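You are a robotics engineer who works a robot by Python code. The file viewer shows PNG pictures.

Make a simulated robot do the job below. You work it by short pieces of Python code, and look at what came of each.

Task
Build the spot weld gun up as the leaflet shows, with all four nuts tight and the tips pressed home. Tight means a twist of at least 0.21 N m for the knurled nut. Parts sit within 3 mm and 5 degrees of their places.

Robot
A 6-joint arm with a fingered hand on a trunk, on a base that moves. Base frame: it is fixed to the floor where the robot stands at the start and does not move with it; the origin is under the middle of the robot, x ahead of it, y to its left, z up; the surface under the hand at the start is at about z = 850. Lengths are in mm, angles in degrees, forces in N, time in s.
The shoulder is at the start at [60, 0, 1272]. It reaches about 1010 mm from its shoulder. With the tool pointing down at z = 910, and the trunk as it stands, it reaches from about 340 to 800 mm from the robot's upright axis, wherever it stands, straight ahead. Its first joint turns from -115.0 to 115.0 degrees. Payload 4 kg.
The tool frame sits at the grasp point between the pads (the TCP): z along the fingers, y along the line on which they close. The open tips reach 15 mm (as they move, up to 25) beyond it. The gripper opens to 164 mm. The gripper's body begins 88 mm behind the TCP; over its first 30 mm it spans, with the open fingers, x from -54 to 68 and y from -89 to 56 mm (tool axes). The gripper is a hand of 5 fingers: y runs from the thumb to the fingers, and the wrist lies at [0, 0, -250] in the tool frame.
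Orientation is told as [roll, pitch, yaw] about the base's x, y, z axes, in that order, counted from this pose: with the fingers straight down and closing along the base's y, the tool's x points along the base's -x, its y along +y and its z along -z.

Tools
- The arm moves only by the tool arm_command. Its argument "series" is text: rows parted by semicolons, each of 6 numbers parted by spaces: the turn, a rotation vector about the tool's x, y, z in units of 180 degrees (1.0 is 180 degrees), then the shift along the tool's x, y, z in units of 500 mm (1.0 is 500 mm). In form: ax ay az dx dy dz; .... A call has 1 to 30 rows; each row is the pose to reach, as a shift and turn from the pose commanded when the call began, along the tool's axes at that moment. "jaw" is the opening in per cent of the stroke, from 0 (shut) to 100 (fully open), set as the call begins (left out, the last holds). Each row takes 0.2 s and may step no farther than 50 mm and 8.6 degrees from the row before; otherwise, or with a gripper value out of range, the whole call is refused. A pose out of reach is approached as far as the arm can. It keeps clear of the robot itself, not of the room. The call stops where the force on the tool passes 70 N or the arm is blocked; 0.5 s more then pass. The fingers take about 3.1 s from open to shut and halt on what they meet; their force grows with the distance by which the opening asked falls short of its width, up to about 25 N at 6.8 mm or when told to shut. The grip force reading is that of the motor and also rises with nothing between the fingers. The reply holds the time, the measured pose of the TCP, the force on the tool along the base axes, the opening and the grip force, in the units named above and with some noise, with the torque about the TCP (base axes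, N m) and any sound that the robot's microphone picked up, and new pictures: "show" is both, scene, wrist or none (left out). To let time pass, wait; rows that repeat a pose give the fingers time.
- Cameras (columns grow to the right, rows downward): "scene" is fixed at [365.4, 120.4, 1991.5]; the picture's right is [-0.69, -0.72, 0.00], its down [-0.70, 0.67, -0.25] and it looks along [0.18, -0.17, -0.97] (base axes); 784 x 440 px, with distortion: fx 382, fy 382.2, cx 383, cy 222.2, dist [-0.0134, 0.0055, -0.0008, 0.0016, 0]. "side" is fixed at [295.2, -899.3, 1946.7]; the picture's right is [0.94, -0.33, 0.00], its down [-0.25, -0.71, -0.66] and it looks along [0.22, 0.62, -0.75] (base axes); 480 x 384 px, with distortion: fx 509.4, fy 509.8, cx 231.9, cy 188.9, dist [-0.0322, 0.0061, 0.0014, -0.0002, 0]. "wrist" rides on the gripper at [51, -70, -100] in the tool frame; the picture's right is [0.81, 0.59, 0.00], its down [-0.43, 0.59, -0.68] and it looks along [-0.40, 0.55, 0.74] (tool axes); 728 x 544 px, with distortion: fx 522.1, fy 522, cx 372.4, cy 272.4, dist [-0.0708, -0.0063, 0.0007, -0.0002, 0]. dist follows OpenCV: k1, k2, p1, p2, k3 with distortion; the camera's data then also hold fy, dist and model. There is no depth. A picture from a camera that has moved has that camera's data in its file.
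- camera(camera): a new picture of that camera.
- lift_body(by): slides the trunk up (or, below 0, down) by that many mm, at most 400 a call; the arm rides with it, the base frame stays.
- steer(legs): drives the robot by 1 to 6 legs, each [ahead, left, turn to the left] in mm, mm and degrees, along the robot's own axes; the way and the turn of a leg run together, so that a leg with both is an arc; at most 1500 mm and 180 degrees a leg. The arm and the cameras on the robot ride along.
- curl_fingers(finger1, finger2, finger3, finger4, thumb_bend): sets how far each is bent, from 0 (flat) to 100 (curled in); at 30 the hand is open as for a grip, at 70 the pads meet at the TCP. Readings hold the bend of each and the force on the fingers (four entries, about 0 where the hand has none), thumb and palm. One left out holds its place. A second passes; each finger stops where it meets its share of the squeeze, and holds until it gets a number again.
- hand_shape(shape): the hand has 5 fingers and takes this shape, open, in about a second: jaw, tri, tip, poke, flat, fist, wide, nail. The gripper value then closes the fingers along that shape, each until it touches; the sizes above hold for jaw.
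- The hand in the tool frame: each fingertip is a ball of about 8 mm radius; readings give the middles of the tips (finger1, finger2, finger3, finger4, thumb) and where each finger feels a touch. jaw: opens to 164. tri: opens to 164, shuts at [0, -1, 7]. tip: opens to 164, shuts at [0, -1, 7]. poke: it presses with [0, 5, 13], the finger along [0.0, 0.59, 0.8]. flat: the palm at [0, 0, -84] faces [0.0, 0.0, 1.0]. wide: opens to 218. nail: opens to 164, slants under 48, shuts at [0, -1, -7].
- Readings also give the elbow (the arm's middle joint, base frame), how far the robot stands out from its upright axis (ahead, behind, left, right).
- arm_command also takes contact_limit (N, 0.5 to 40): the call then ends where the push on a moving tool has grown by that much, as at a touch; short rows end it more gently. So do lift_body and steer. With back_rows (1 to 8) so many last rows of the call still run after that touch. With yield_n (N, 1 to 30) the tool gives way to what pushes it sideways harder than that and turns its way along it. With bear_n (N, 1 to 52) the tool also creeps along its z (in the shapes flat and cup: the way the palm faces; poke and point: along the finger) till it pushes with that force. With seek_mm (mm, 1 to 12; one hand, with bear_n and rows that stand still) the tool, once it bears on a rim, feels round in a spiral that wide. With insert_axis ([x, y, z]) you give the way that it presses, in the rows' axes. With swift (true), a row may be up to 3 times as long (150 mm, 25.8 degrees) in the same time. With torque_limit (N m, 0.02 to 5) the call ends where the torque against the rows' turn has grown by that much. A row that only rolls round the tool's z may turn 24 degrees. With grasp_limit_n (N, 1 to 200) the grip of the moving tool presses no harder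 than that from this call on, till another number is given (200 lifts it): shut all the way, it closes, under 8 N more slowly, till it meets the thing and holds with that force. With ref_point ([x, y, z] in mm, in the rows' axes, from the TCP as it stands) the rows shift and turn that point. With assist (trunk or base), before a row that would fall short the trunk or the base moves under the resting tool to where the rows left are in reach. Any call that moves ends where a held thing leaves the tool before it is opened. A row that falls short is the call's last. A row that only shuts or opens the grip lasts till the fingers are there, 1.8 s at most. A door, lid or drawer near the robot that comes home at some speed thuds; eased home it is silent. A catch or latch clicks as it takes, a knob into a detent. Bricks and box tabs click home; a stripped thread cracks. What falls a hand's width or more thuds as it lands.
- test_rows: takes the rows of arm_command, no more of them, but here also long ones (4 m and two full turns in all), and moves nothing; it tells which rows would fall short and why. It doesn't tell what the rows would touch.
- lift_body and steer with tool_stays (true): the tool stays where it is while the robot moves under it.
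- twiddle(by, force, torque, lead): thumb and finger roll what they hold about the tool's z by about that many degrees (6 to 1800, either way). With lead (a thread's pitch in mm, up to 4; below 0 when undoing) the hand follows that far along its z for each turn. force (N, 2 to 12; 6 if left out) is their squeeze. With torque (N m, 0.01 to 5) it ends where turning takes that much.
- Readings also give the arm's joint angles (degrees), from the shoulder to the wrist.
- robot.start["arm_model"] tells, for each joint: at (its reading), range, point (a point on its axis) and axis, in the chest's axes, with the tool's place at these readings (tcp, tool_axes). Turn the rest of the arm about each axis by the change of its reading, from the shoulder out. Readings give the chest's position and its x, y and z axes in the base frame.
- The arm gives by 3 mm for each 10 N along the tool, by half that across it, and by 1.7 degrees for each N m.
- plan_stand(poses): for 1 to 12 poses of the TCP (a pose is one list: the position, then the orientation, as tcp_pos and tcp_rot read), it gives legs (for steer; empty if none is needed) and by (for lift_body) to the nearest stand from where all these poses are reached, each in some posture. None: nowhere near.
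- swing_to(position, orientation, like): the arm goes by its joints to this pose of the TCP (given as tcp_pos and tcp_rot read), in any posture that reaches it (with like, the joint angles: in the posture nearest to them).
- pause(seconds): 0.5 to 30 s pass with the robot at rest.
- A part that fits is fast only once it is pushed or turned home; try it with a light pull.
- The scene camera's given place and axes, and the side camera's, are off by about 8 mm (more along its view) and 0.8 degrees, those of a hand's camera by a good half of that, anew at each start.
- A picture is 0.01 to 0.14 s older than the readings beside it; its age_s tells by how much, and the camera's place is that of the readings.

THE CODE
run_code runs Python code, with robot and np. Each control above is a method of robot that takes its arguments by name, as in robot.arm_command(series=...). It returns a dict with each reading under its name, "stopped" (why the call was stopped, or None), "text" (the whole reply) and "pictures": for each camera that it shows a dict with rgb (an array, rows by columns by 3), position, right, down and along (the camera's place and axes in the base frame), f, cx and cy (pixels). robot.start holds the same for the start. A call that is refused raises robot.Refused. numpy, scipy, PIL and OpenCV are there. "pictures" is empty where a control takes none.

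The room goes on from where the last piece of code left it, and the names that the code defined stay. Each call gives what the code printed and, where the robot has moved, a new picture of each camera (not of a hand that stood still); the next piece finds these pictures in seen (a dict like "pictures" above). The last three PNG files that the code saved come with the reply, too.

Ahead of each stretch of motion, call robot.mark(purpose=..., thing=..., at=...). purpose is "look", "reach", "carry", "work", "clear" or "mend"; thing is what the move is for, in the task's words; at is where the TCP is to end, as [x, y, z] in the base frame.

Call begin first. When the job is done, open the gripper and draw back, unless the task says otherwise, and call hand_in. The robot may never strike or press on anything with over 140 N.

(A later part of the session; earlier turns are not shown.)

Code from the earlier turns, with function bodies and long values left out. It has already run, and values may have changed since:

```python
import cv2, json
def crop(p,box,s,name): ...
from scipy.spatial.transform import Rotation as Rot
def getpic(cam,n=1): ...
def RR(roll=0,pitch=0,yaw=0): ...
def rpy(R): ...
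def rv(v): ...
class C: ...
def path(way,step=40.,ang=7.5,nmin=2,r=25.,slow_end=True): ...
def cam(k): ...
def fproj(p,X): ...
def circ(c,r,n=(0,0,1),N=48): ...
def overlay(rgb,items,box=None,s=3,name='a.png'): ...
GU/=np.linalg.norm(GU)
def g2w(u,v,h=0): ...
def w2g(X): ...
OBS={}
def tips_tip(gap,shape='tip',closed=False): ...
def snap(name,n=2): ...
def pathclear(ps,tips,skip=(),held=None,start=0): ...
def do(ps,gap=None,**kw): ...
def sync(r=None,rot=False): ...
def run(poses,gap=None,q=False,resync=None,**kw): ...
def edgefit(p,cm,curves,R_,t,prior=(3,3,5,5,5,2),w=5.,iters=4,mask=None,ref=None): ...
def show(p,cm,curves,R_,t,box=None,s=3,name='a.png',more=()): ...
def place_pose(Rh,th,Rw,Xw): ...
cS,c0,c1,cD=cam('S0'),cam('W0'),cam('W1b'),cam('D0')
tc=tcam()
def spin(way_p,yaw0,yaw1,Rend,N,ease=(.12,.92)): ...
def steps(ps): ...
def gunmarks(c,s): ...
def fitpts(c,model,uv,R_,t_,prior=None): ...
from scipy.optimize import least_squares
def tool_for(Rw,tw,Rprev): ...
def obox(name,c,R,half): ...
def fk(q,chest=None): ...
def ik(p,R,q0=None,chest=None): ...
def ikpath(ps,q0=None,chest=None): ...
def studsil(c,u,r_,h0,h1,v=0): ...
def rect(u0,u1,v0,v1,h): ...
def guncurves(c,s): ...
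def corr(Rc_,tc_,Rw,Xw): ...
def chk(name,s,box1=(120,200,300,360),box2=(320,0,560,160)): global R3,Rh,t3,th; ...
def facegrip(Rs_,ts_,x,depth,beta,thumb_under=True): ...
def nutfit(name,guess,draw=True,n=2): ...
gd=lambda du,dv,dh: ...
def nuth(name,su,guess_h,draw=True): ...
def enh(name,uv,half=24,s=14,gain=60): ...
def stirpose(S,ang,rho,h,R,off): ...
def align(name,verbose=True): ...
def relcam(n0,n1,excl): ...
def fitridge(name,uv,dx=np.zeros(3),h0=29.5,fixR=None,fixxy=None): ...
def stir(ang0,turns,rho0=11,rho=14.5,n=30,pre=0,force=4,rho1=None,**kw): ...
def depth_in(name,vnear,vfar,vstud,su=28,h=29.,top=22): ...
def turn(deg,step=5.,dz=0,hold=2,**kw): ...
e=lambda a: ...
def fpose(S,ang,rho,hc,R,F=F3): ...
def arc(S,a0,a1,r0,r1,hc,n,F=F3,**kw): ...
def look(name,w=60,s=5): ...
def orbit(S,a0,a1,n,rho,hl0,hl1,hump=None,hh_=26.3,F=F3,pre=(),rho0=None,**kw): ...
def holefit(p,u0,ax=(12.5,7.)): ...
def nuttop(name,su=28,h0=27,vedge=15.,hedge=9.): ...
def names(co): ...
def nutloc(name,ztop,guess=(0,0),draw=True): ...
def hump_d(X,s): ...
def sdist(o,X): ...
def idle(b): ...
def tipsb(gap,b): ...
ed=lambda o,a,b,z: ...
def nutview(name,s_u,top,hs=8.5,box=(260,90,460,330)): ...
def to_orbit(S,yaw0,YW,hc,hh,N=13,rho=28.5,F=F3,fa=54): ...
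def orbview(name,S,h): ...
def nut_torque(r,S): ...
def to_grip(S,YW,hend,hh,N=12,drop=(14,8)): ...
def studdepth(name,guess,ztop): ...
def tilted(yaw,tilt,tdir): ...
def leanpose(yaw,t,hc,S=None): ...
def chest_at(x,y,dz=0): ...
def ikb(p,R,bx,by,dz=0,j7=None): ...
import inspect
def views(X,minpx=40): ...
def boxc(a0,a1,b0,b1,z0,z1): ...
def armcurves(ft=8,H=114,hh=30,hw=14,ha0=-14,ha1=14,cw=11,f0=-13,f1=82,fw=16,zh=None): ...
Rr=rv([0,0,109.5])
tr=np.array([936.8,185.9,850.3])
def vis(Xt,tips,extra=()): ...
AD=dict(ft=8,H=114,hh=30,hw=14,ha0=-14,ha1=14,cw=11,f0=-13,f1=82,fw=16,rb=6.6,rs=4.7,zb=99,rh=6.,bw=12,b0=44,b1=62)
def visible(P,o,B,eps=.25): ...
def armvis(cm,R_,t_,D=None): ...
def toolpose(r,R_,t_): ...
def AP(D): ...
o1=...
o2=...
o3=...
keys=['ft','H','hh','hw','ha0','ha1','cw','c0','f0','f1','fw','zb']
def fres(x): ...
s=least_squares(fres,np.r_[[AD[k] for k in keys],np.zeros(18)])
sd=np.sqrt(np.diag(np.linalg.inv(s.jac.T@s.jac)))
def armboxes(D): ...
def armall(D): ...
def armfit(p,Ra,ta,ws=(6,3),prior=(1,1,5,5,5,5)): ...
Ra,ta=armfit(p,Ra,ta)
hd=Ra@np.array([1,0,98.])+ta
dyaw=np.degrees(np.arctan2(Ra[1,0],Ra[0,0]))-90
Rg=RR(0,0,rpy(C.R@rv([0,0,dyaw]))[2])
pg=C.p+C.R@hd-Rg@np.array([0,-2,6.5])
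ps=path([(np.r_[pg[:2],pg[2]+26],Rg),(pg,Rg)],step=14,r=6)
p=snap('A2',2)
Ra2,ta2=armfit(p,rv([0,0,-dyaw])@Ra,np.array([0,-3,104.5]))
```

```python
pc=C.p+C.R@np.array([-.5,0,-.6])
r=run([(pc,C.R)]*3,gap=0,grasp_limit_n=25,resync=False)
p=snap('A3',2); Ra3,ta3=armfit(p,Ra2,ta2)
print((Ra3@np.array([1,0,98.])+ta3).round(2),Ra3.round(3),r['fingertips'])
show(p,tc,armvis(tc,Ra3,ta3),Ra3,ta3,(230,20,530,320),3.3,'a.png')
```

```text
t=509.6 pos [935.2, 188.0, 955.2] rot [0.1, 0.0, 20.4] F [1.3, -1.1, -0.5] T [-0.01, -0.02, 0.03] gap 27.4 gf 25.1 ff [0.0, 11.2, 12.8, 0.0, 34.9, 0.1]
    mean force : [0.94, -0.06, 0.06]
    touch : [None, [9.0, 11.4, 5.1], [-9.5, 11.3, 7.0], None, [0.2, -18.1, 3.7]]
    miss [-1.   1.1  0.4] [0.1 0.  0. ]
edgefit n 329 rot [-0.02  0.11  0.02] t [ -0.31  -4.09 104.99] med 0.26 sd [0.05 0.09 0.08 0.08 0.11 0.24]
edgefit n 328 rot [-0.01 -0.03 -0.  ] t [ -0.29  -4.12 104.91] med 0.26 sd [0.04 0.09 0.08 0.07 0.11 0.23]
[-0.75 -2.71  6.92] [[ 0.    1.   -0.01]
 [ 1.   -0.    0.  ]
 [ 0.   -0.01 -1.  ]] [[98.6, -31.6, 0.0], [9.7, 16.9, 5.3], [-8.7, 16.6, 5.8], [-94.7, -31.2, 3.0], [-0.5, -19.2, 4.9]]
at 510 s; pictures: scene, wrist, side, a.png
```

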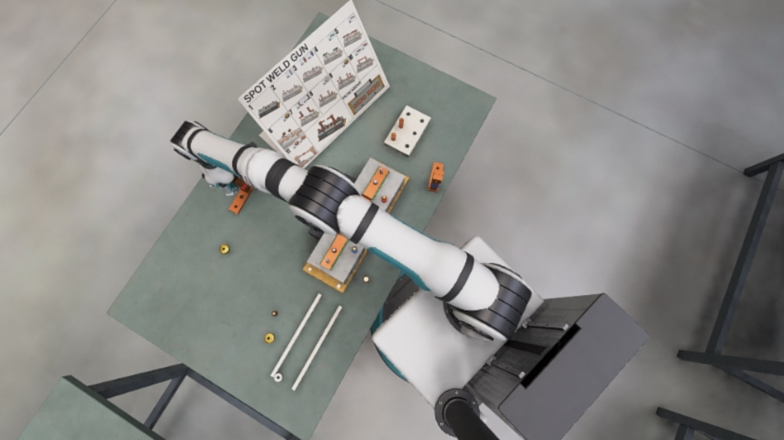

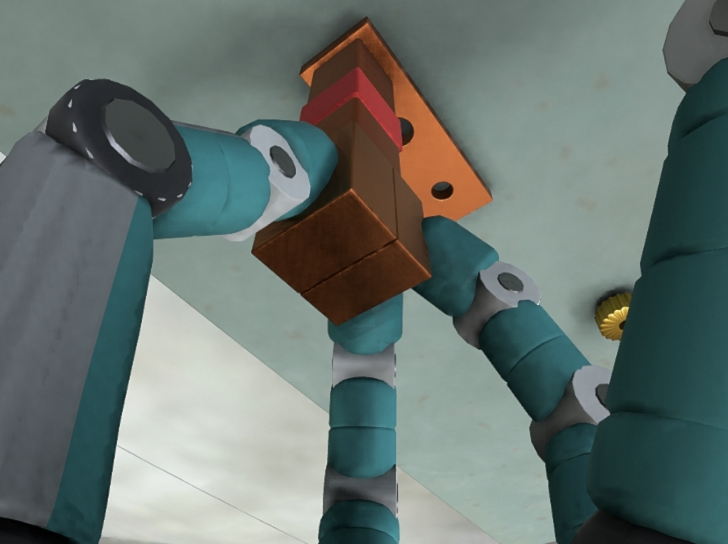

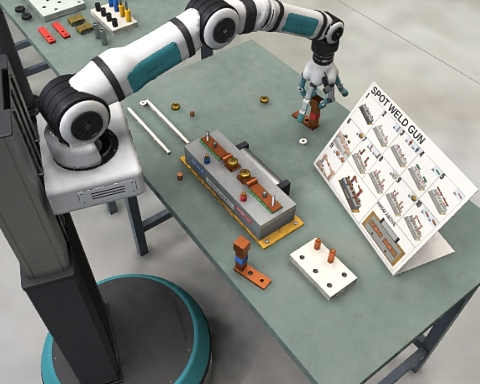

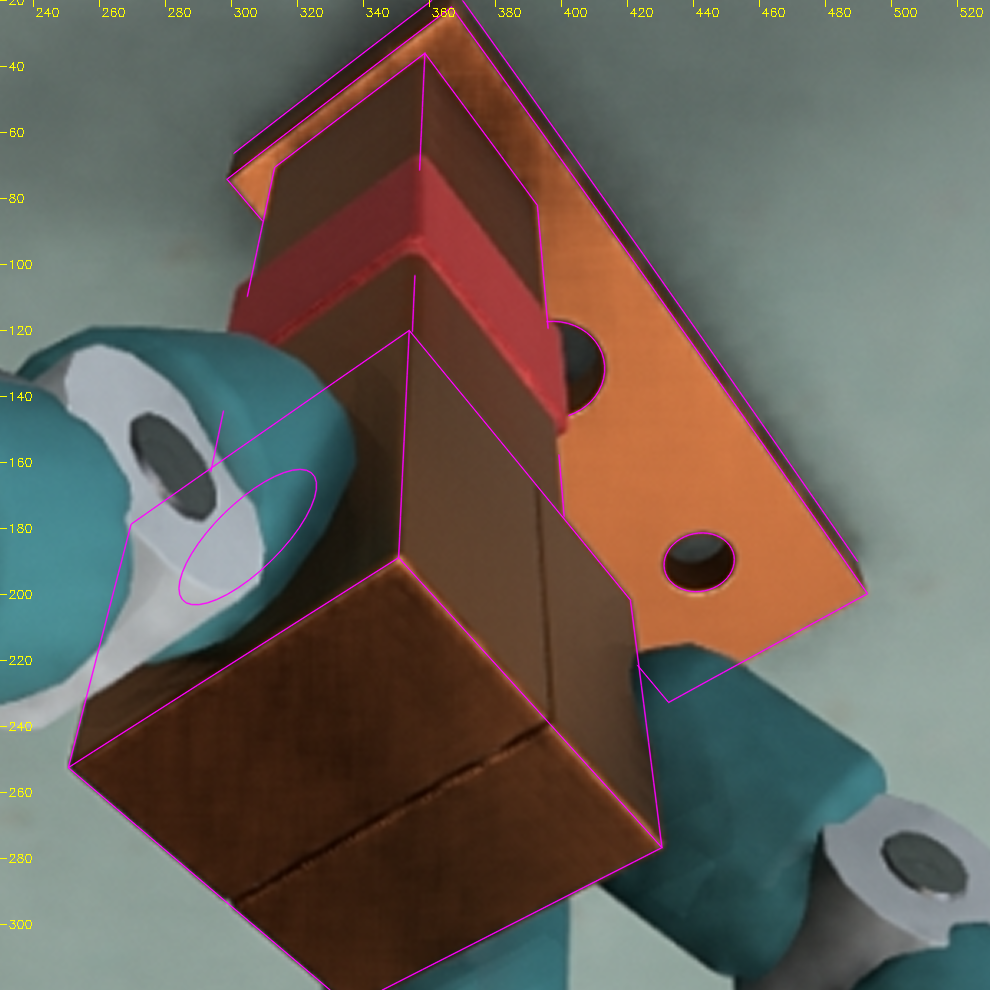

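```python
robot.mark(purpose="carry",thing="red arm",at=list(g2w(-86,0,114).round()))
r=run([(C.p+[0,0,2.5],C.R),(C.p+[0,0,8],C.R),(C.p+[-1,0,17],C.R),(C.p+[-3,0,26],C.R)],resync=False)
p=snap('A4',2); Ra4,ta4=armfit(p,Ra3,ta3,prior=(5,5,5,5,5,5))
print((Ra4@np.array([1,0,98.])+ta4).round(2),Ra4.round(3),r['fingertips'])
```

```text
t=510.9 pos [931.8, 187.5, 979.0] rot [0.1, 0.1, 20.4] F [0.2, -1.0, -7.6] T [0.0, 0.0, -0.03] gap 27.2 gf 25.3 ff [0.0, 11.9, 13.1, 0.0, 35.5, 0.1]
    touch : [None, [9.7, 11.3, 5.5], [-9.6, 12.0, 6.5], None, [-0.3, -17.9, 3.4]]
    miss [-1.4  0.6 -1.8] [0.1 0.1 0. ]
edgefit n 333 rot [0.99 0.11 0.49] t [ -0.04  -6.2  105.33] med 0.3 sd [0.05 0.07 0.09 0.08 0.11 0.23]
edgefit n 332 rot [0.01 0.03 0.01] t [ -0.03  -6.19 105.33] med 0.29 sd [0.05 0.08 0.09 0.08 0.11 0.23]
[-0.76 -3.08  7.38] [[-0.01  1.   -0.01]
 [ 1.    0.01  0.02]
 [ 0.02 -0.01 -1.  ]] [[88.7, -30.2, 4.2], [9.7, 16.9, 5.3], [-9.7, 16.6, 5.7], [-96.6, -30.9, 2.0], [-0.5, -19.2, 4.9]]
at 511 s; pictures: scene, wrist, side
```

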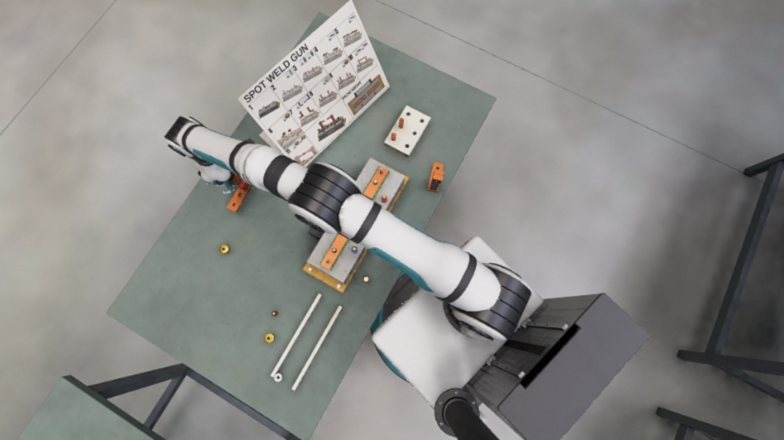

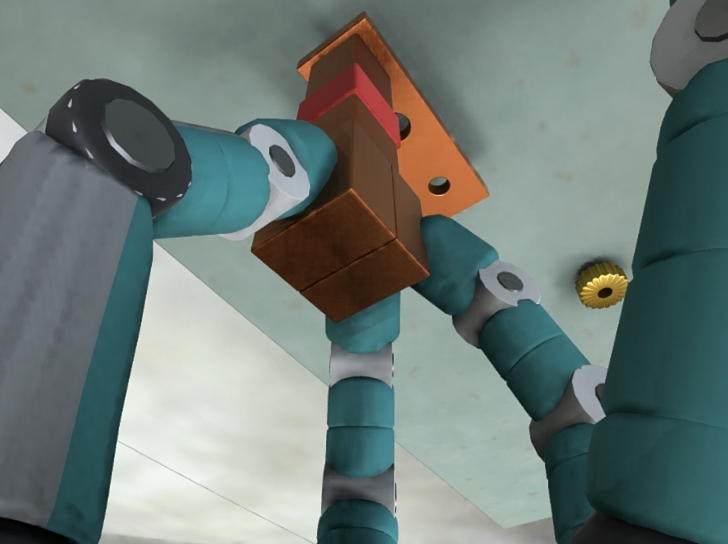

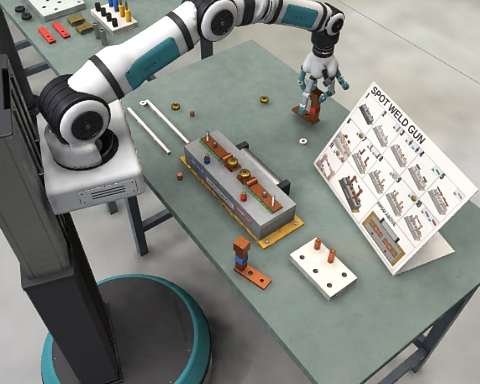

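```python
def armheld(Ra,ta):
    P=[[a,b,4,5] for a in np.linspace(-8,79,10) for b in(-12,0,12)]+[[1,0,z,15] for z in np.linspace(15,100,7)]
    P=np.array(P,float); return np.c_[P[:,:3]@Ra.T+ta,P[:,3]]
def arm_target(side,h,Ra,ta):
    Rw=rv([0,0,np.degrees(np.arctan2(*(side*GU)[1::-1]))]); tw=g2w(side*85,0,h)
    Rt=Rw@Ra.T; return tw-Rt@ta,Rt
pe,Re=arm_target(-1,53,Ra4,ta4); print(pe.round(1),rpy(Re))
for k in('armR','armRfoot'): OBS.pop(k,None)
y1=rpy(Re)[2]
ps=spin([C.p+[-15,-5,75],[820,100,1105],[665,-55,1108],pe+[0,0,14],pe+[0,0,2]],rpy(C.R)[2],y1,Re,30,ease=(.04,.93))
print(steps(ps),pathclear(ps,tips_tip(27,closed=True),held=armheld(Ra4,ta4)),ikpath(ps)[::6].round())
```

```text
[ 645.1  -79.4 1081.9] [   1.23   -0.42 -162.47]
(np.float64(18.9), np.float64(9.6)) [(9.7, 'studR', 'held', 29), (25.2, 'table', 'held', 0), (29.0, 'dowR', 'held', 29), (37.2, 'fitR2', 'held', 29)] [[-17.  66.   0.  50.   0.  64. -93.   0.]
 [-16.  53.   0.  65.   0.  62. -68.   0.]
 [-12.  35.   0.  89.   0.  55. -22.   0.]
 [ -6.  21.   0. 109.  -1.  49.  29.   0.]
 [  2.  12.   0. 122.  -2.  46.  64.   0.]]
at 511 s; pictures: none, as the robot has not moved
```

```python
from scipy.interpolate import BSpline
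def trap(N,a=3,b=3,lead=0,tail=0):
    n=N-lead-tail; w=np.minimum(np.minimum((np.arange(n)+.6)/a,(np.arange(n)[::-1]+.6)/b),1); w=np.r_[np.zeros(lead),w,np.zeros(tail)]; return np.cumsum(w)/w.sum()
def spin2(way_p,yaw0,yaw1,Rend,N,lead=0,tail=1,a=4,b=6,p0=None,R0_=None):
    p0=C.p if p0 is None else p0; Rs=C.R if R0_ is None else R0_
    pts=[p0]+[np.array(w,float) for w in way_p]; k=min(3,len(pts)-1); kn=np.r_[[0]*k,np.linspace(0,1,len(pts)-k+1),[1]*k]; sp=BSpline(kn,np.array(pts),k)
    tt=np.linspace(0,1,400); d=np.r_[0,np.cumsum(np.linalg.norm(np.diff(sp(tt),axis=0),axis=1))]; d/=d[-1]
    t0=RR(0,0,yaw0).T@Rs; t1=RR(0,0,yaw1).T@Rend; out=[]
    for x,q in zip(trap(N,a,b),trap(N,2.5,2.5,lead,tail)):
        T=t0@Rot.from_rotvec(Rot.from_matrix(t0.T@t1).as_rotvec()*q).as_matrix(); out.append((sp(np.interp(x,d,tt)),RR(0,0,yaw0+(yaw1-yaw0)*q)@T))
    return out
ps=spin2([C.p+[-15,-5,75],[820,100,1105],[665,-55,1108],pe+[0,0,14],pe+[0,0,2]],rpy(C.R)[2],y1,Re,28)
print(steps(ps),pathclear(ps,tips_tip(27,closed=True),held=armheld(Ra4,ta4)))
r=do(ps,resync=False)
p=snap('A5',2); Ra5,ta5=armfit(p,Ra4,ta4,prior=(5,5,5,5,5,5))
print((Ra5@np.array([1,0,98.])+ta5).round(2),Ra5.round(3))
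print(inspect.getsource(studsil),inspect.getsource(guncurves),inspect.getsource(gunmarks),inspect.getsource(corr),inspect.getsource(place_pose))
```

```text
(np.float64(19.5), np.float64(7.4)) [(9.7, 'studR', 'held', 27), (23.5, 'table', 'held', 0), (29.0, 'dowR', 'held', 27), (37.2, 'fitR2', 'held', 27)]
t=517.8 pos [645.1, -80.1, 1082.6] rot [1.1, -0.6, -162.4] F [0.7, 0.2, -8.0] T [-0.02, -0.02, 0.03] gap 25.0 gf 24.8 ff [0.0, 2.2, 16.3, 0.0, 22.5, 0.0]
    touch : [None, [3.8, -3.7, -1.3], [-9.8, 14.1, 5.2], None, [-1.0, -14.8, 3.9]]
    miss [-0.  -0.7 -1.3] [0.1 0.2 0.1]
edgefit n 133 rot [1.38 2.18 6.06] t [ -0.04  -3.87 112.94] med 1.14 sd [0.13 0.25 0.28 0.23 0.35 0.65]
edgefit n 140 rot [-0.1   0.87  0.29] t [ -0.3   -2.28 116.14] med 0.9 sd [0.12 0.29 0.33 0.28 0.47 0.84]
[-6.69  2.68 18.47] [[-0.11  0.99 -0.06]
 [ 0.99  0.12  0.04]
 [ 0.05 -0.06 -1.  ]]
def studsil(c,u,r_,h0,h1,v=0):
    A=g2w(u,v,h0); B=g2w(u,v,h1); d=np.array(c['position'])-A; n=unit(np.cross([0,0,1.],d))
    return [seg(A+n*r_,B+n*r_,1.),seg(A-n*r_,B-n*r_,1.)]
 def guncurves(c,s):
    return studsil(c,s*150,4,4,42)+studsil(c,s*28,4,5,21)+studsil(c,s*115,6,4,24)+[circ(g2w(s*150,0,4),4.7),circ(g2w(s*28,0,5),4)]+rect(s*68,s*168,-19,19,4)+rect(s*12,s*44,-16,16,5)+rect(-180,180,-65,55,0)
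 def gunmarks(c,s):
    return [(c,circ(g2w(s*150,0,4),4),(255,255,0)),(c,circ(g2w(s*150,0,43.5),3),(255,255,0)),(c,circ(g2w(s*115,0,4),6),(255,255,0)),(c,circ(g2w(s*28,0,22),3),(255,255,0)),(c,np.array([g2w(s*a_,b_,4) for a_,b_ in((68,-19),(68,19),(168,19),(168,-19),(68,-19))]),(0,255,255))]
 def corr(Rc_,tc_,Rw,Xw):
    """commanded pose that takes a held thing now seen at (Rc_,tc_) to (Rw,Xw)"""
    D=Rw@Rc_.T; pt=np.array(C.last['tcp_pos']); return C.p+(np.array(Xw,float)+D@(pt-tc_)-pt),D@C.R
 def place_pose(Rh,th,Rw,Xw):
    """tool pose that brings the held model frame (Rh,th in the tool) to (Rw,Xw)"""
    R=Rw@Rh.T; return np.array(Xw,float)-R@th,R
at 518 s; pictures: scene, wrist, side
```

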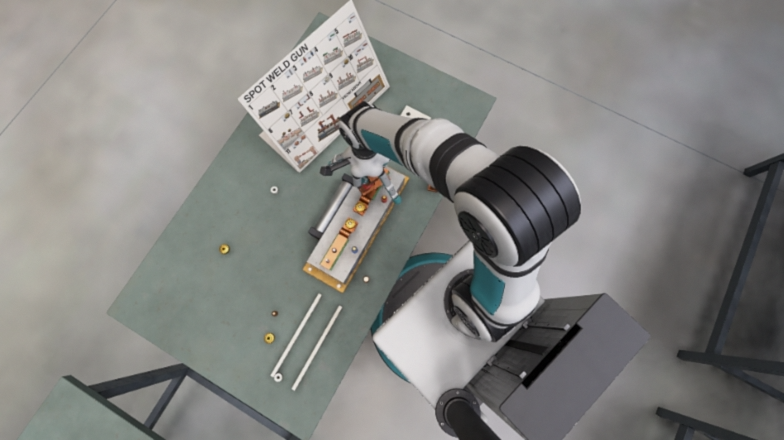

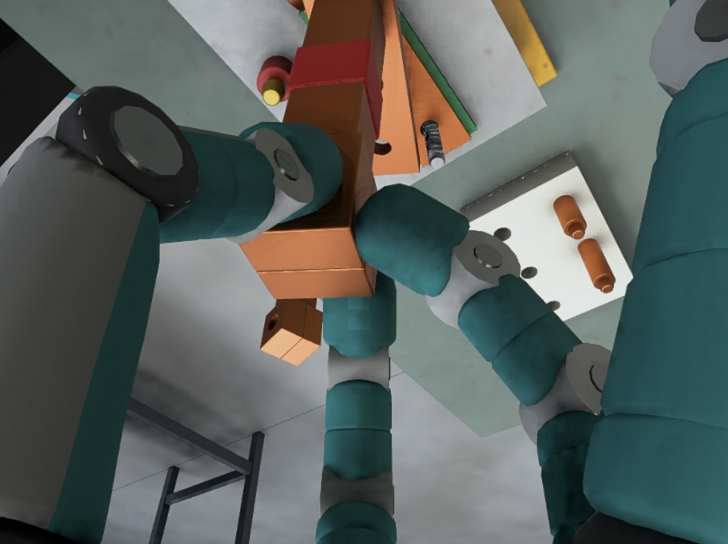

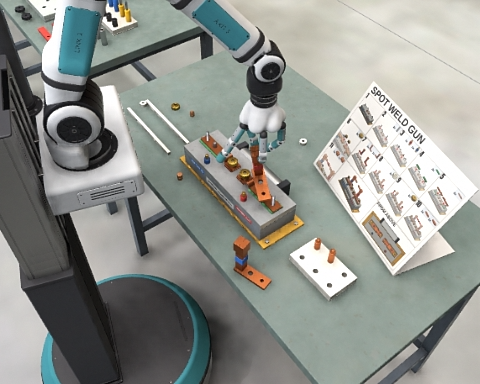

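```python
overlay(p['rgb'],[],(220,0,500,320),3.4,'a.png');print(r['fingertips'],r['touch'])
pd=getpic('side',4); crop(pd,(215,130,315,230),9,'b.png')
```

```text
[[88.7, -30.2, 4.2], [9.9, 0.0, -2.4], [-12.0, 17.2, 7.9], [-97.9, -31.8, 2.1], [0.0, -18.1, 5.9]] [None, [3.8, -3.7, -1.3], [-9.8, 14.1, 5.2], None, [-1.0, -14.8, 3.9]]
at 518 s; pictures: a.png, b.png
```

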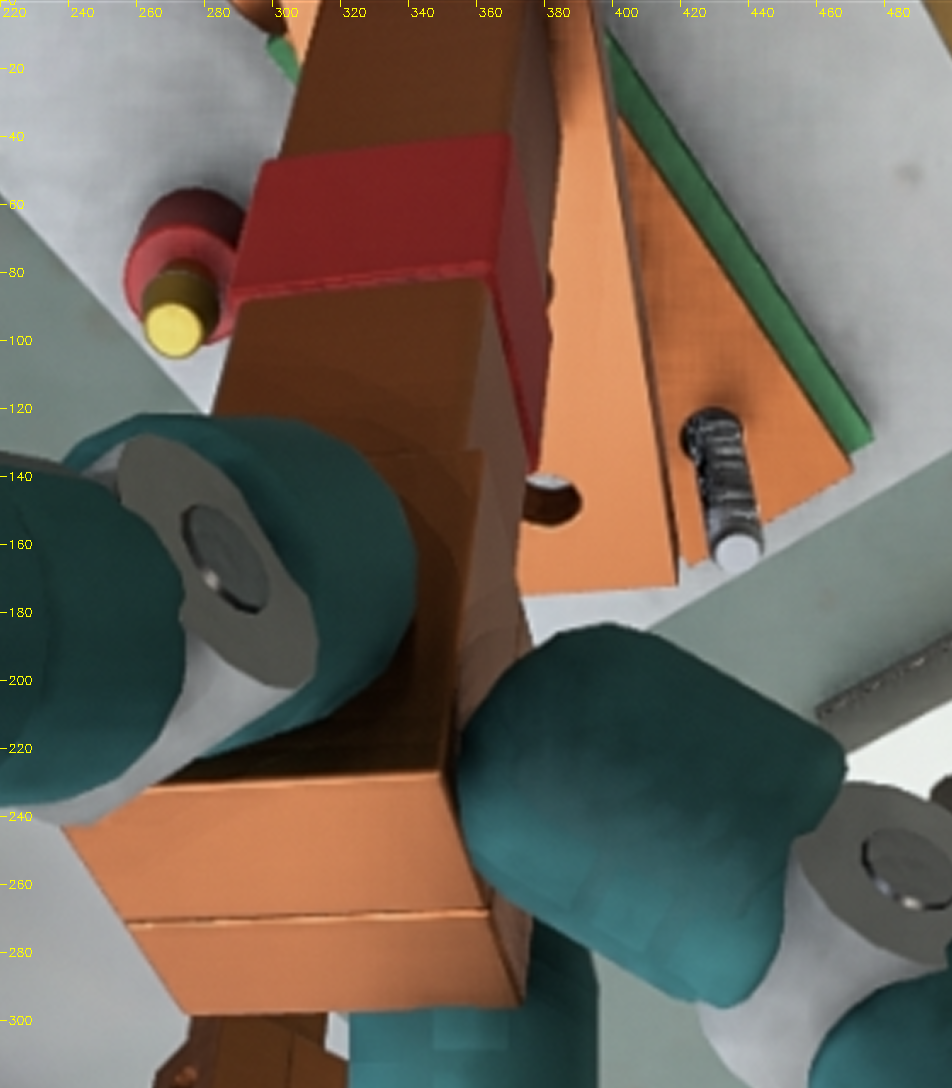

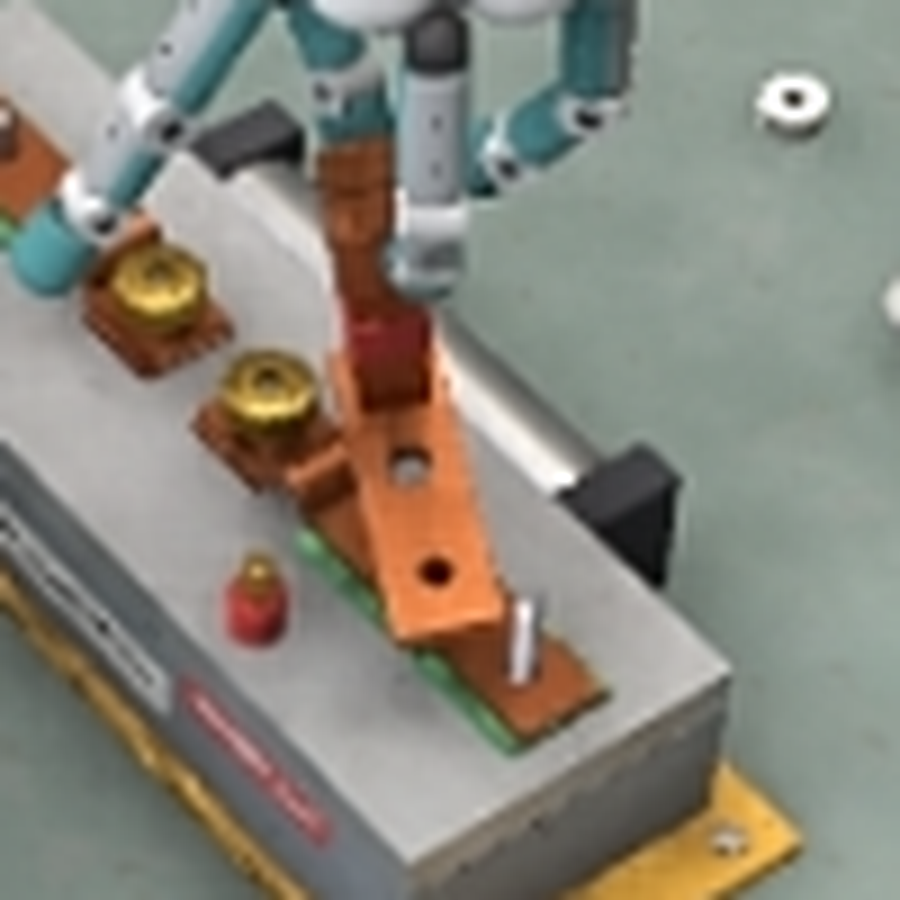

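```python
P=AP(AD); ob={k:(220+x/3.4,y/3.4) for k,(x,y) in dict(t0p=(441,770),t1p=(525,1005),t1m=(187,1015),u0p=(481,450),f1p=(676,586),sm=(549,499)).items()}
Ra5,ta5=fitpts(tc,[P[k] for k in ob],list(ob.values()),rv([0,0,28])@Ra4,ta4,prior=[50]*6)
Ra5,ta5=armfit(p,Ra5,ta5,ws=(4,2),prior=(5,5,5,5,5,5))
print('head',(Ra5@np.array([1,0,98.])+ta5).round(2),'\n',Ra5.round(3),Rot.from_matrix(Ra5@Ra4.T).as_rotvec(degrees=True).round(1))
for nm,T in zip(('f2','f3','th'),[r['fingertips'][i] for i in(1,2,4)]): print(nm,(Ra5.T@(np.array(T)-ta5)).round(1))
c5=cam('A5')
show(p,tc,armvis(tc,Ra5,ta5),Ra5,ta5,(220,0,580,320),3.2,'a.png',more=gunmarks(c5,-1)+[(c5,circ(g2w(-85,-47,29),3.5),(255,255,0))]+[(c5,x,(0,255,255)) for x in rect(-180,180,-65,55,0)])
pe,Re=arm_target(-1,50,Ra5,ta5); print(pe.round(1),rpy(Re),ikpath([(pe,Re)]).round())
```

```text
res [ 0.1  0.7 -0.  -0.2 -0.1 -0.4 -0.  -0.4  0.9 -0.3 -0.9  0.7]
edgefit n 264 rot [-0.05  0.23  0.79] t [ 13.45 -21.37 108.23] med 0.47 sd [0.07 0.08 0.13 0.15 0.18 0.3 ]
edgefit n 262 rot [ 0.01 -0.01  0.01] t [ 13.45 -21.36 108.23] med 0.48 sd [0.07 0.08 0.14 0.16 0.19 0.32]
head [-9.24 -4.51 14.39] 
 [[-0.42  0.88 -0.23]
 [ 0.87  0.46  0.16]
 [ 0.25 -0.13 -0.96]] [11.2 10.1 26.4]
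f2 [ -7.3  21.  110.5]
f3 [ 19.5   8.5 108.4]
th [-16.9   2.9 101.8]
[ 653.9  -69.9 1083.9] [   9.64  -13.13 -137.04] [[ -4.  15.   0. 124. -22.  47.  65.   0.]]
at 518 s; pictures: a.png
```

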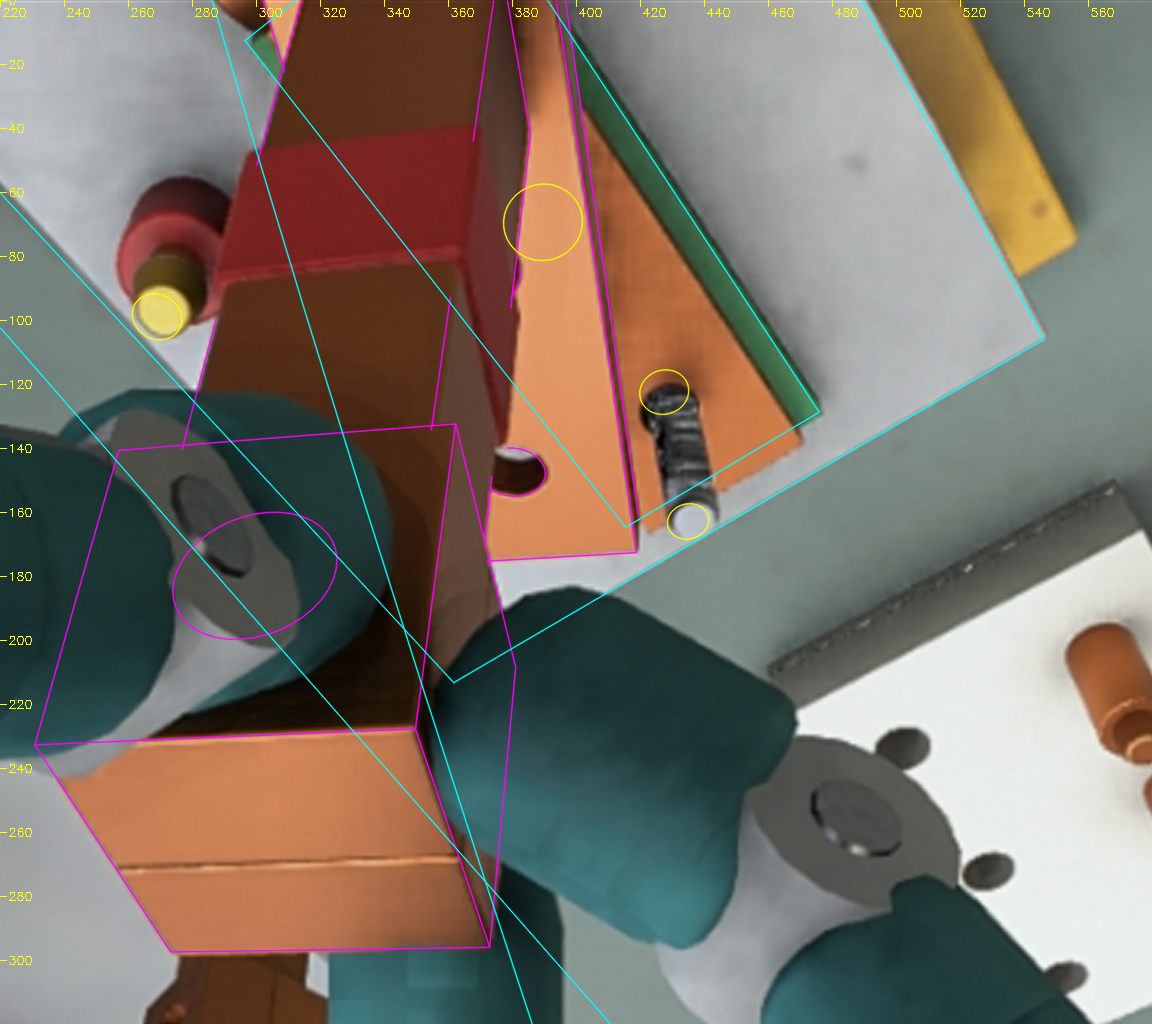

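```python
p2=snap('A5b',2); Rb,tb=armfit(p2,Ra5,ta5,ws=(2,),prior=(5,5,5,5,5,5))
def footpts(n=40):
    return np.array([[a,b,z] for a in np.linspace(AD['f0'],AD['f1'],n) for b in np.linspace(-16,16,13) for z in(0,8)],float)
def heldclear(ps,Ra,ta,P,skip=()):
    out={}; prev=(C.p,C.R)
    for i,(p_,R_) in enumerate(ps):
        for t in(.25,.5,.75,1):
            pp=prev[0]+(p_-prev[0])*t; R2=prev[1]@Rot.from_rotvec(Rot.from_matrix(prev[1].T@R_).as_rotvec()*t).as_matrix(); X=pp+(P@Ra.T+ta)@R2.T
            for k,o in OBS.items():
                if k in skip: continue
                d=round(float(sdist(o,X).min()),1)
                if k not in out or d<out[k][0]: out[k]=(d,k,i)
        prev=(p_,R_)
    return sorted(out.values())[:3]
Rw0=C.R@Ra5; pin=np.array([1,4,105.]); X0=C.p+C.R@(Ra5@pin+ta5)
print('foot now',[w2g(C.p+C.R@(Ra5@np.array(x)+ta5)).round(1) for x in([83,16,0],[83,-16,0],[-12,16,0],[-12,-16,0])])
yw=np.degrees(np.arctan2(-GU[1],-GU[0])); e0=rpy(Rw0); print(e0,yw)
Rw1=RR(0,0,0); Rw1=rv([0,0,yw])@rv([0,2.,0]); X1=g2w(-150,0,51)-Rw1@(np.array([65,0,0])-pin)
E0=Rot.from_matrix(Rw0).as_euler('xyz',degrees=True); E1=Rot.from_matrix(Rw1).as_euler('xyz',degrees=True); print(E0,E1,X0,X1)
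N=9; ps=[]
for q1,q2,qz in zip(trap(N,2,2,0,3),trap(N,2.5,2.5,2,0),trap(N,2,3,0,3)):
    Rw=Rot.from_euler('xyz',E0+(E1-E0)*[q1,q1,q2],degrees=True).as_matrix(); X=X0+(X1-X0)*[q2,q2,qz]
    Rt=Rw@Ra5.T; ps.append((X-Rt@(Ra5@pin+ta5),Rt))
print(steps(ps),heldclear(ps,Ra5,ta5,footpts()),pathclear(ps,r['fingertips']))
```

```text
edgefit n 261 rot [-0.    0.02 -0.01] t [ 13.42 -21.35 108.24] med 0.48 sd [0.07 0.09 0.14 0.16 0.18 0.32]
foot now [array([-150. ,   -7.4,   35. ]), array([-135.5,  -35.6,   30.8]), array([-66.6,  32.5,  56.5]), array([-52. ,   4.3,  52.3])]
[172.19 -13.07  81.67] -72.79611797630459
[  7.81  13.07 -98.33] [ -0.    2.  -72.8] [ 637.69  -80.28 1076.79] [ 648.39  -79.17 1081.65]
(np.float64(2.5), np.float64(6.0)) [(3.1, 'studR', 0), (15.0, 'dowR', 0), (25.3, 'strapR', 0)] [(108.0, 'studR', 'f3.2', 0), (119.4, 'nutR', 'f1.2', 8), (120.0, 'dowR', 'f3.2', 0), (125.7, 'fitR2', 'f5.2', 3)]
at 518 s; pictures: none, as the robot has not moved
```

```python
robot.mark(purpose="mend",thing="red arm",at=list(ps[-1][0].round()))
r=run(ps,resync=False)
p=snap('A6',2); Ra6,ta6=armfit(p,Ra5,ta5,ws=(8,4,2),prior=(8,8,8,8,8,8))
def armstate(p,Ra,ta):
    r=p['r']; Rt=RR(*r['tcp_rot']); pt=np.array(r['tcp_pos']); Rw=Rt@Ra
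    print('euler',Rot.from_matrix(Rw).as_euler('xyz',degrees=True).round(1),'small',w2g(pt+Rt@(Ra@[65,0,0]+ta)).round(1),'big',w2g(pt+Rt@(Ra@[30,0,0]+ta)).round(1))
    print([(Ra.T@(np.array(r['fingertips'][i])-ta)).round(1) for i in(1,2,4)])
armstate(p,Ra6,ta6); c6=cam('A6')
def gm(c,s): return [(c,circ(g2w(s*150,0,8.5),4.7),(255,255,0)),(c,circ(g2w(s*150,0,43.5),3),(255,255,0)),(c,circ(g2w(s*115,0,25),5),(255,255,0)),(c,circ(g2w(s*85,-47,29),3.5),(255,255,0))]+[(c,x,(0,255,255)) for x in rect(-180,180,-65,55,0)]
show(p,tc,armvis(tc,Ra6,ta6),Ra6,ta6,(180,0,540,320),3.2,'a.png',more=gm(c6,-1))
```

```text
t=520.1 pos [654.8, -72.7, 1086.2] rot [8.0, -12.1, -136.5] F [-0.3, 0.6, -8.8] T [0.06, -0.03, 0.02] gap 25.2 gf 24.6 ff [0.1, 2.0, 17.9, 0.0, 23.7, 0.1]
    touch : [None, [4.0, -3.1, 1.3], [-10.0, 14.1, 5.1], None, [-0.3, -16.1, 4.2]]
    miss [-0.3  0.9 -1. ] [-0.  -0.2  0.2]
edgefit n 130 rot [ 1.8  -1.13  0.82] t [ 12.32 -24.33 108.45] med 0.92 sd [0.11 0.13 0.29 0.31 0.35 0.55]
edgefit n 126 rot [-0.02 -0.01 -0.48] t [ 12.01 -24.25 108.71] med 1.01 sd [0.1  0.14 0.28 0.31 0.36 0.51]
edgefit n 127 rot [-0.01  0.    0.14] t [ 12.13 -24.25 108.61] med 0.98 sd [0.1  0.13 0.27 0.29 0.31 0.46]
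euler [ -1.4   2.8 -73.7] small [-147.4   -3.1   48.5] big [-112.4   -2.6   50.2]
[array([ -7.4,  20.2, 112. ]), array([ 19.3,   8.3, 109.5]), array([-16.8,   2.3, 102.2])]
at 520 s; pictures: scene, wrist, side, a.png
```

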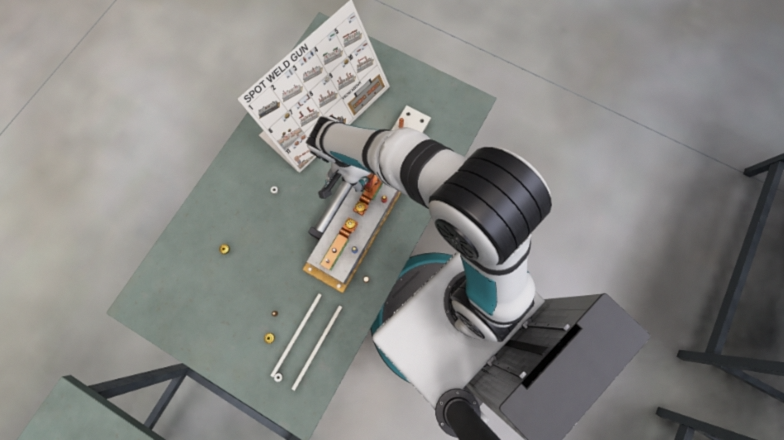

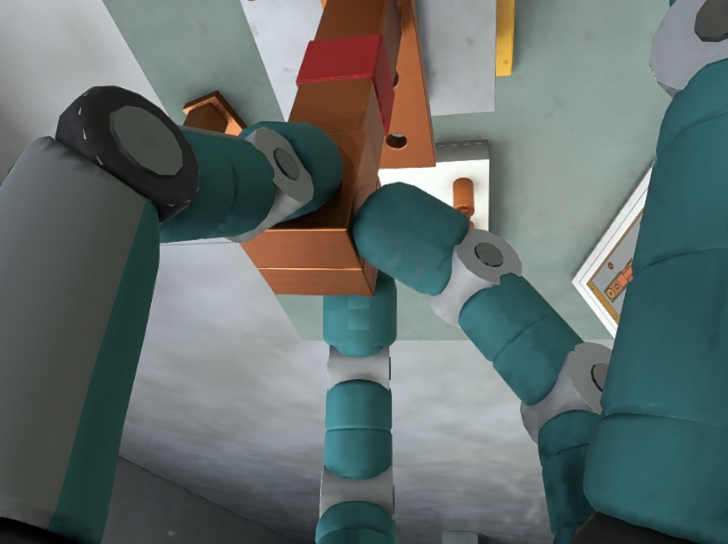

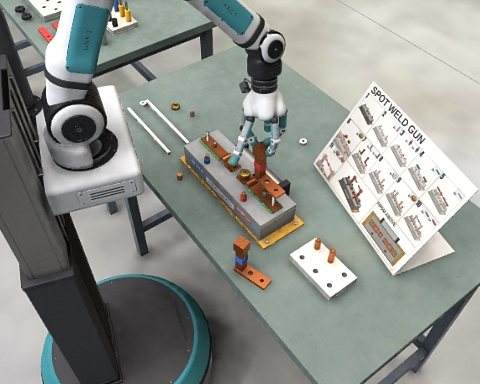

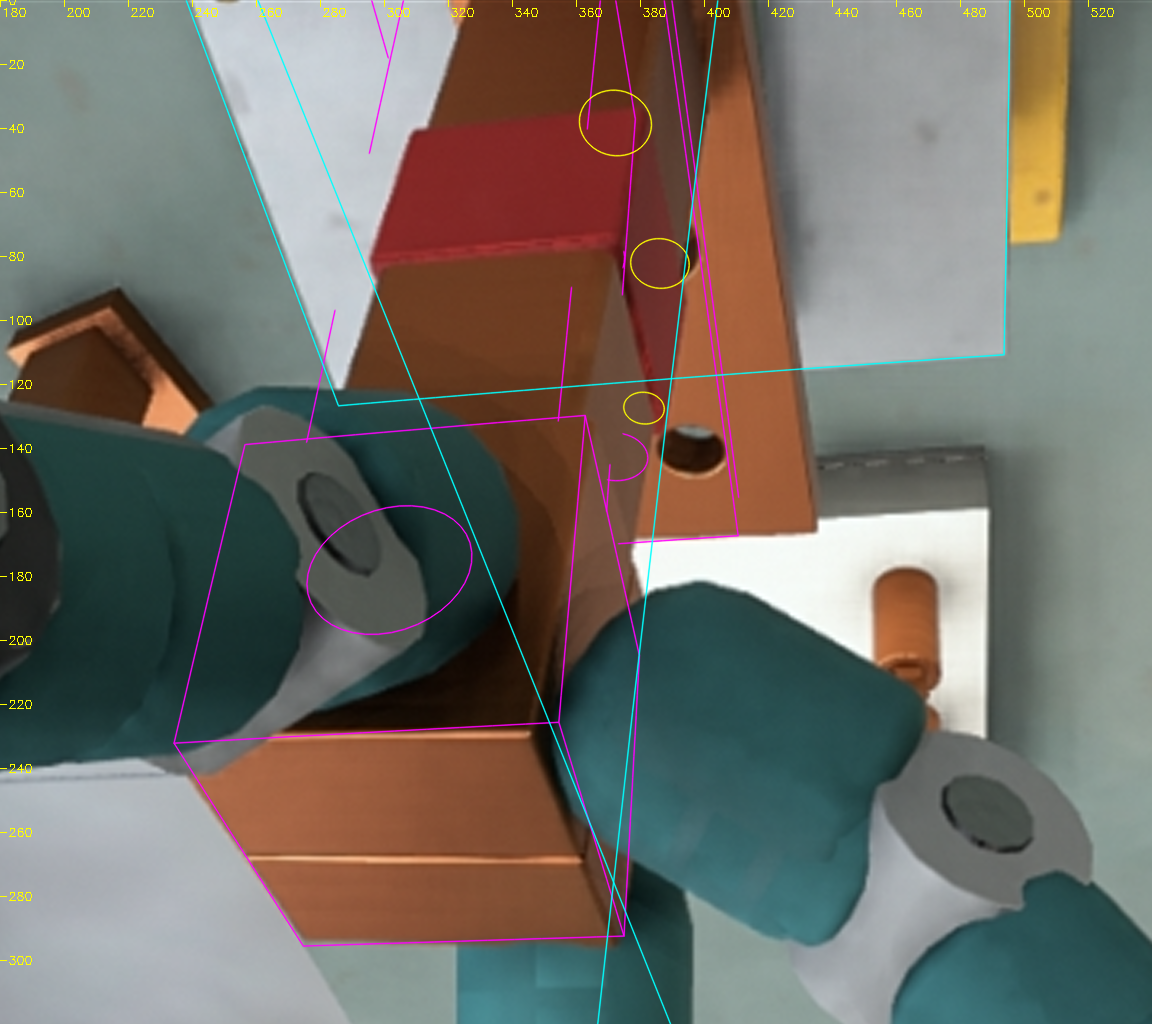

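```python
ob={k:(180+x/3.2,y/3.2) for k,(x,y) in dict(t0p=(531,733),t1p=(617,944),t1m=(303,947),f1p=(818,531),sm=(691,451),u0p=(593,421)).items()}
Ra6,ta6=fitpts(tc,[P[k] for k in ob],list(ob.values()),Ra5,ta5,prior=[50]*6)
Ra6,ta6=armfit(p,Ra6,ta6,ws=(3,2),prior=(5,5,5,5,5,5))
armstate(p,Ra6,ta6)
show(p,tc,armvis(tc,Ra6,ta6),Ra6,ta6,(180,0,540,320),3.2,'a.png',more=gm(c6,-1))
pd=getpic('side',4); Rt=RR(*r['tcp_rot']); pt=np.array(r['tcp_pos'])
overlay(pd['rgb'],[(cD,(x@Ra6.T+ta6)@Rt.T+pt,(255,0,255)) for x in armvis(cD,Rt@Ra6,Rt@ta6+pt)]+gm(cD,-1),(225,130,315,220),11,'b.png');
```

```text
res [-0.3  0.5  0.7  1.2  0.5 -1.5 -0.3  0.6 -0.1 -0.2 -0.6 -0.6]
edgefit n 274 rot [-0.03  0.11  0.72] t [ 20.24 -20.57 106.74] med 0.46 sd [0.06 0.09 0.14 0.14 0.17 0.29]
edgefit n 266 rot [-0.   -0.    0.07] t [ 20.28 -20.58 106.66] med 0.52 sd [0.06 0.09 0.14 0.14 0.18 0.3 ]
euler [  3.6   2.8 -71.5] small [-146.6    8.4   49.2] big [-111.7    7.7   50.9]
[array([ -6. ,  21. , 109.7]), array([ 20.3,   7.9, 108.4]), array([-16. ,   2.6, 101.5])]
at 520 s; pictures: a.png, b.png
```

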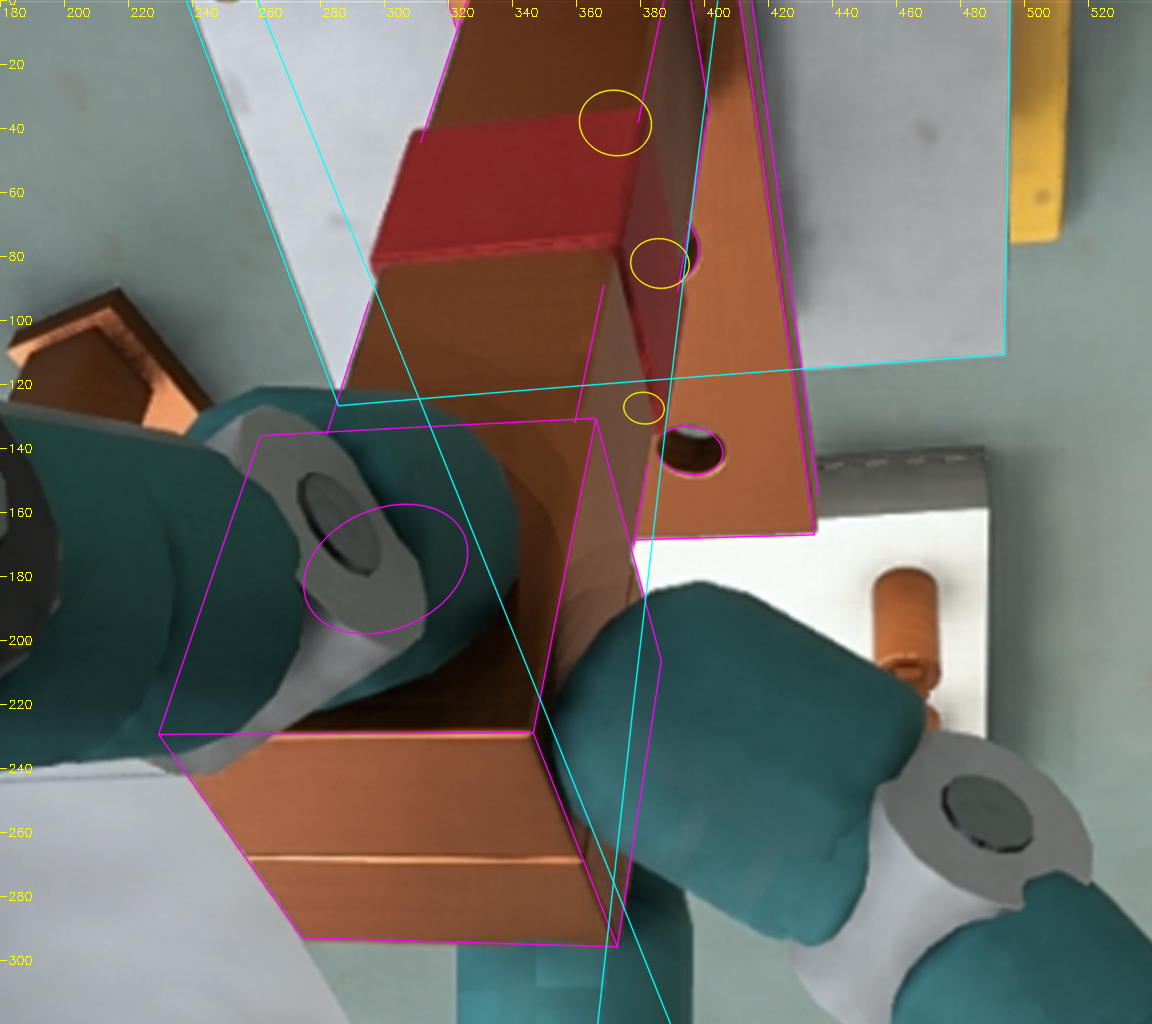

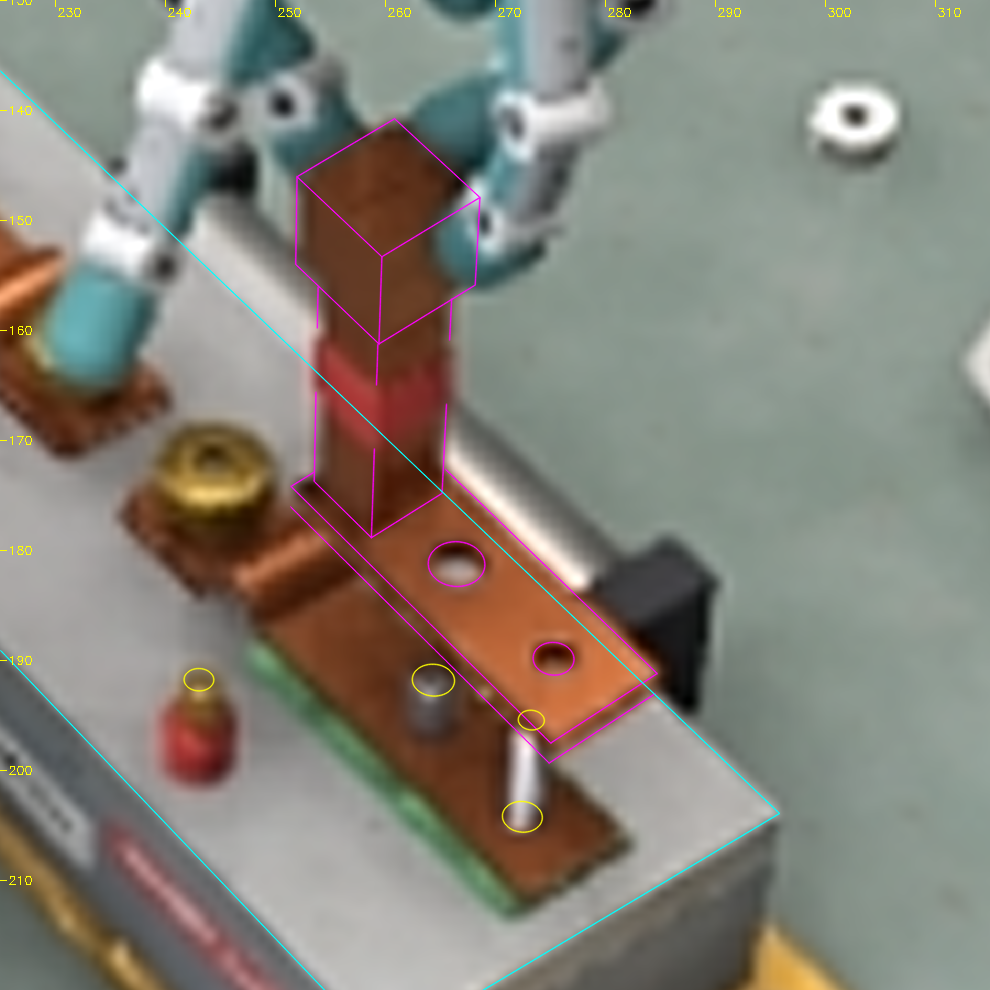

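```python
def arm_corr(p,Ra,ta,side,h,droll=0,dpitch=0,follow=1.,duv=(0,0)):
    r=p['r']; Rt=RR(*r['tcp_rot']); pt=np.array(r['tcp_pos']); Rw=Rt@Ra; tw=pt+Rt@ta
    E=Rot.from_matrix(Rw).as_euler('xyz',degrees=True); y=np.degrees(np.arctan2(*(side*GU)[1::-1]))
    Rn=Rot.from_euler('xyz',[E[0]+droll,E[1]+dpitch,y],degrees=True).as_matrix(); Rf=Rot.from_euler('xyz',[E[0]+droll*follow,E[1]+dpitch,y],degrees=True).as_matrix()
    Xp=g2w(side*150+duv[0],duv[1],h)-Rf@(np.array([65,0,1.])-pin)
    return corr(Rw,tw+Rw@pin,Rn,Xp)
pe,Re=arm_corr(p,Ra6,ta6,-1,48.5,droll=-3,dpitch=-1.5,follow=.7)
ps=path([(pe,Re)],step=3,ang=1.5,nmin=4); print(len(ps),(pe-C.p).round(1))
r=run(ps,resync=False)
p=snap('A7',2)
def armfit2(p,Ra,ta,rolls=(-4,-2,0,2,4)):
    import io,contextlib
    best=None; g=cv2.GaussianBlur(p['rgb'].astype('f4'),(0,0),.8); G=np.linalg.norm(np.dstack([cv2.Sobel(g,-1,1,0),cv2.Sobel(g,-1,0,1)]),axis=2)
    for d in rolls:
        R1=Ra@rv([d,0,0]); t1=ta+Ra@pin-R1@pin
        with contextlib.redirect_stdout(io.StringIO()): R1,t1=armfit(p,R1,t1,ws=(6,3,2),prior=(5,5,5,5,5,5))
        uv=fproj(tc,np.concatenate(armvis(tc,R1,t1))@R1.T+t1); sc=np.minimum(cv2.remap(G,uv[:,0].astype('f4')[None],uv[:,1].astype('f4')[None],cv2.INTER_LINEAR),150).mean()
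        if best is None or sc>best[0]: best=(sc,R1,t1,d)
    print('score',round(best[0],1),best[3]); return best[1],best[2]
Ra7,ta7=armfit2(p,Ra6,ta6); armstate(p,Ra7,ta7); c7=cam('A7')
show(p,tc,armvis(tc,Ra7,ta7),Ra7,ta7,(220,0,540,220),3.6,'a.png',more=gm(c7,-1))
pd=getpic('side',4); Rt=RR(*r['tcp_rot']); pt=np.array(r['tcp_pos'])
overlay(pd['rgb'],[(cD,(x@Ra7.T+ta7)@Rt.T+pt,(255,0,255)) for x in armvis(cD,Rt@Ra7,Rt@ta7+pt)]+gm(cD,-1),(235,165,295,220),15,'b.png');
```

```text
4 [-2.6 -1.3 -3.7]
t=521.4 pos [652.8, -73.9, 1082.8] rot [8.1, -15.7, -137.7] F [-0.9, -0.5, -8.0] T [0.09, -0.02, 0.0] gap 25.2 gf 25.6 ff [0.0, 1.8, 18.2, 0.1, 23.7, 0.0]
    touch : [None, [4.2, -2.1, 2.0], [-9.7, 13.9, 5.8], None, [-1.3, -16.5, 4.1]]
    miss [ 0.4  1.  -0.7] [-0.2 -0.1  0.2]
score 85.1 4
euler [  2.7   2.1 -72.4] small [-148.9    3.1   46.8] big [-114.     2.9   48.1]
[array([ -6.2,  21.3, 109.1]), array([ 20. ,   8. , 108.7]), array([-16.2,   2.7, 101.5])]
at 521 s; pictures: scene, wrist, side, a.png, b.png
```

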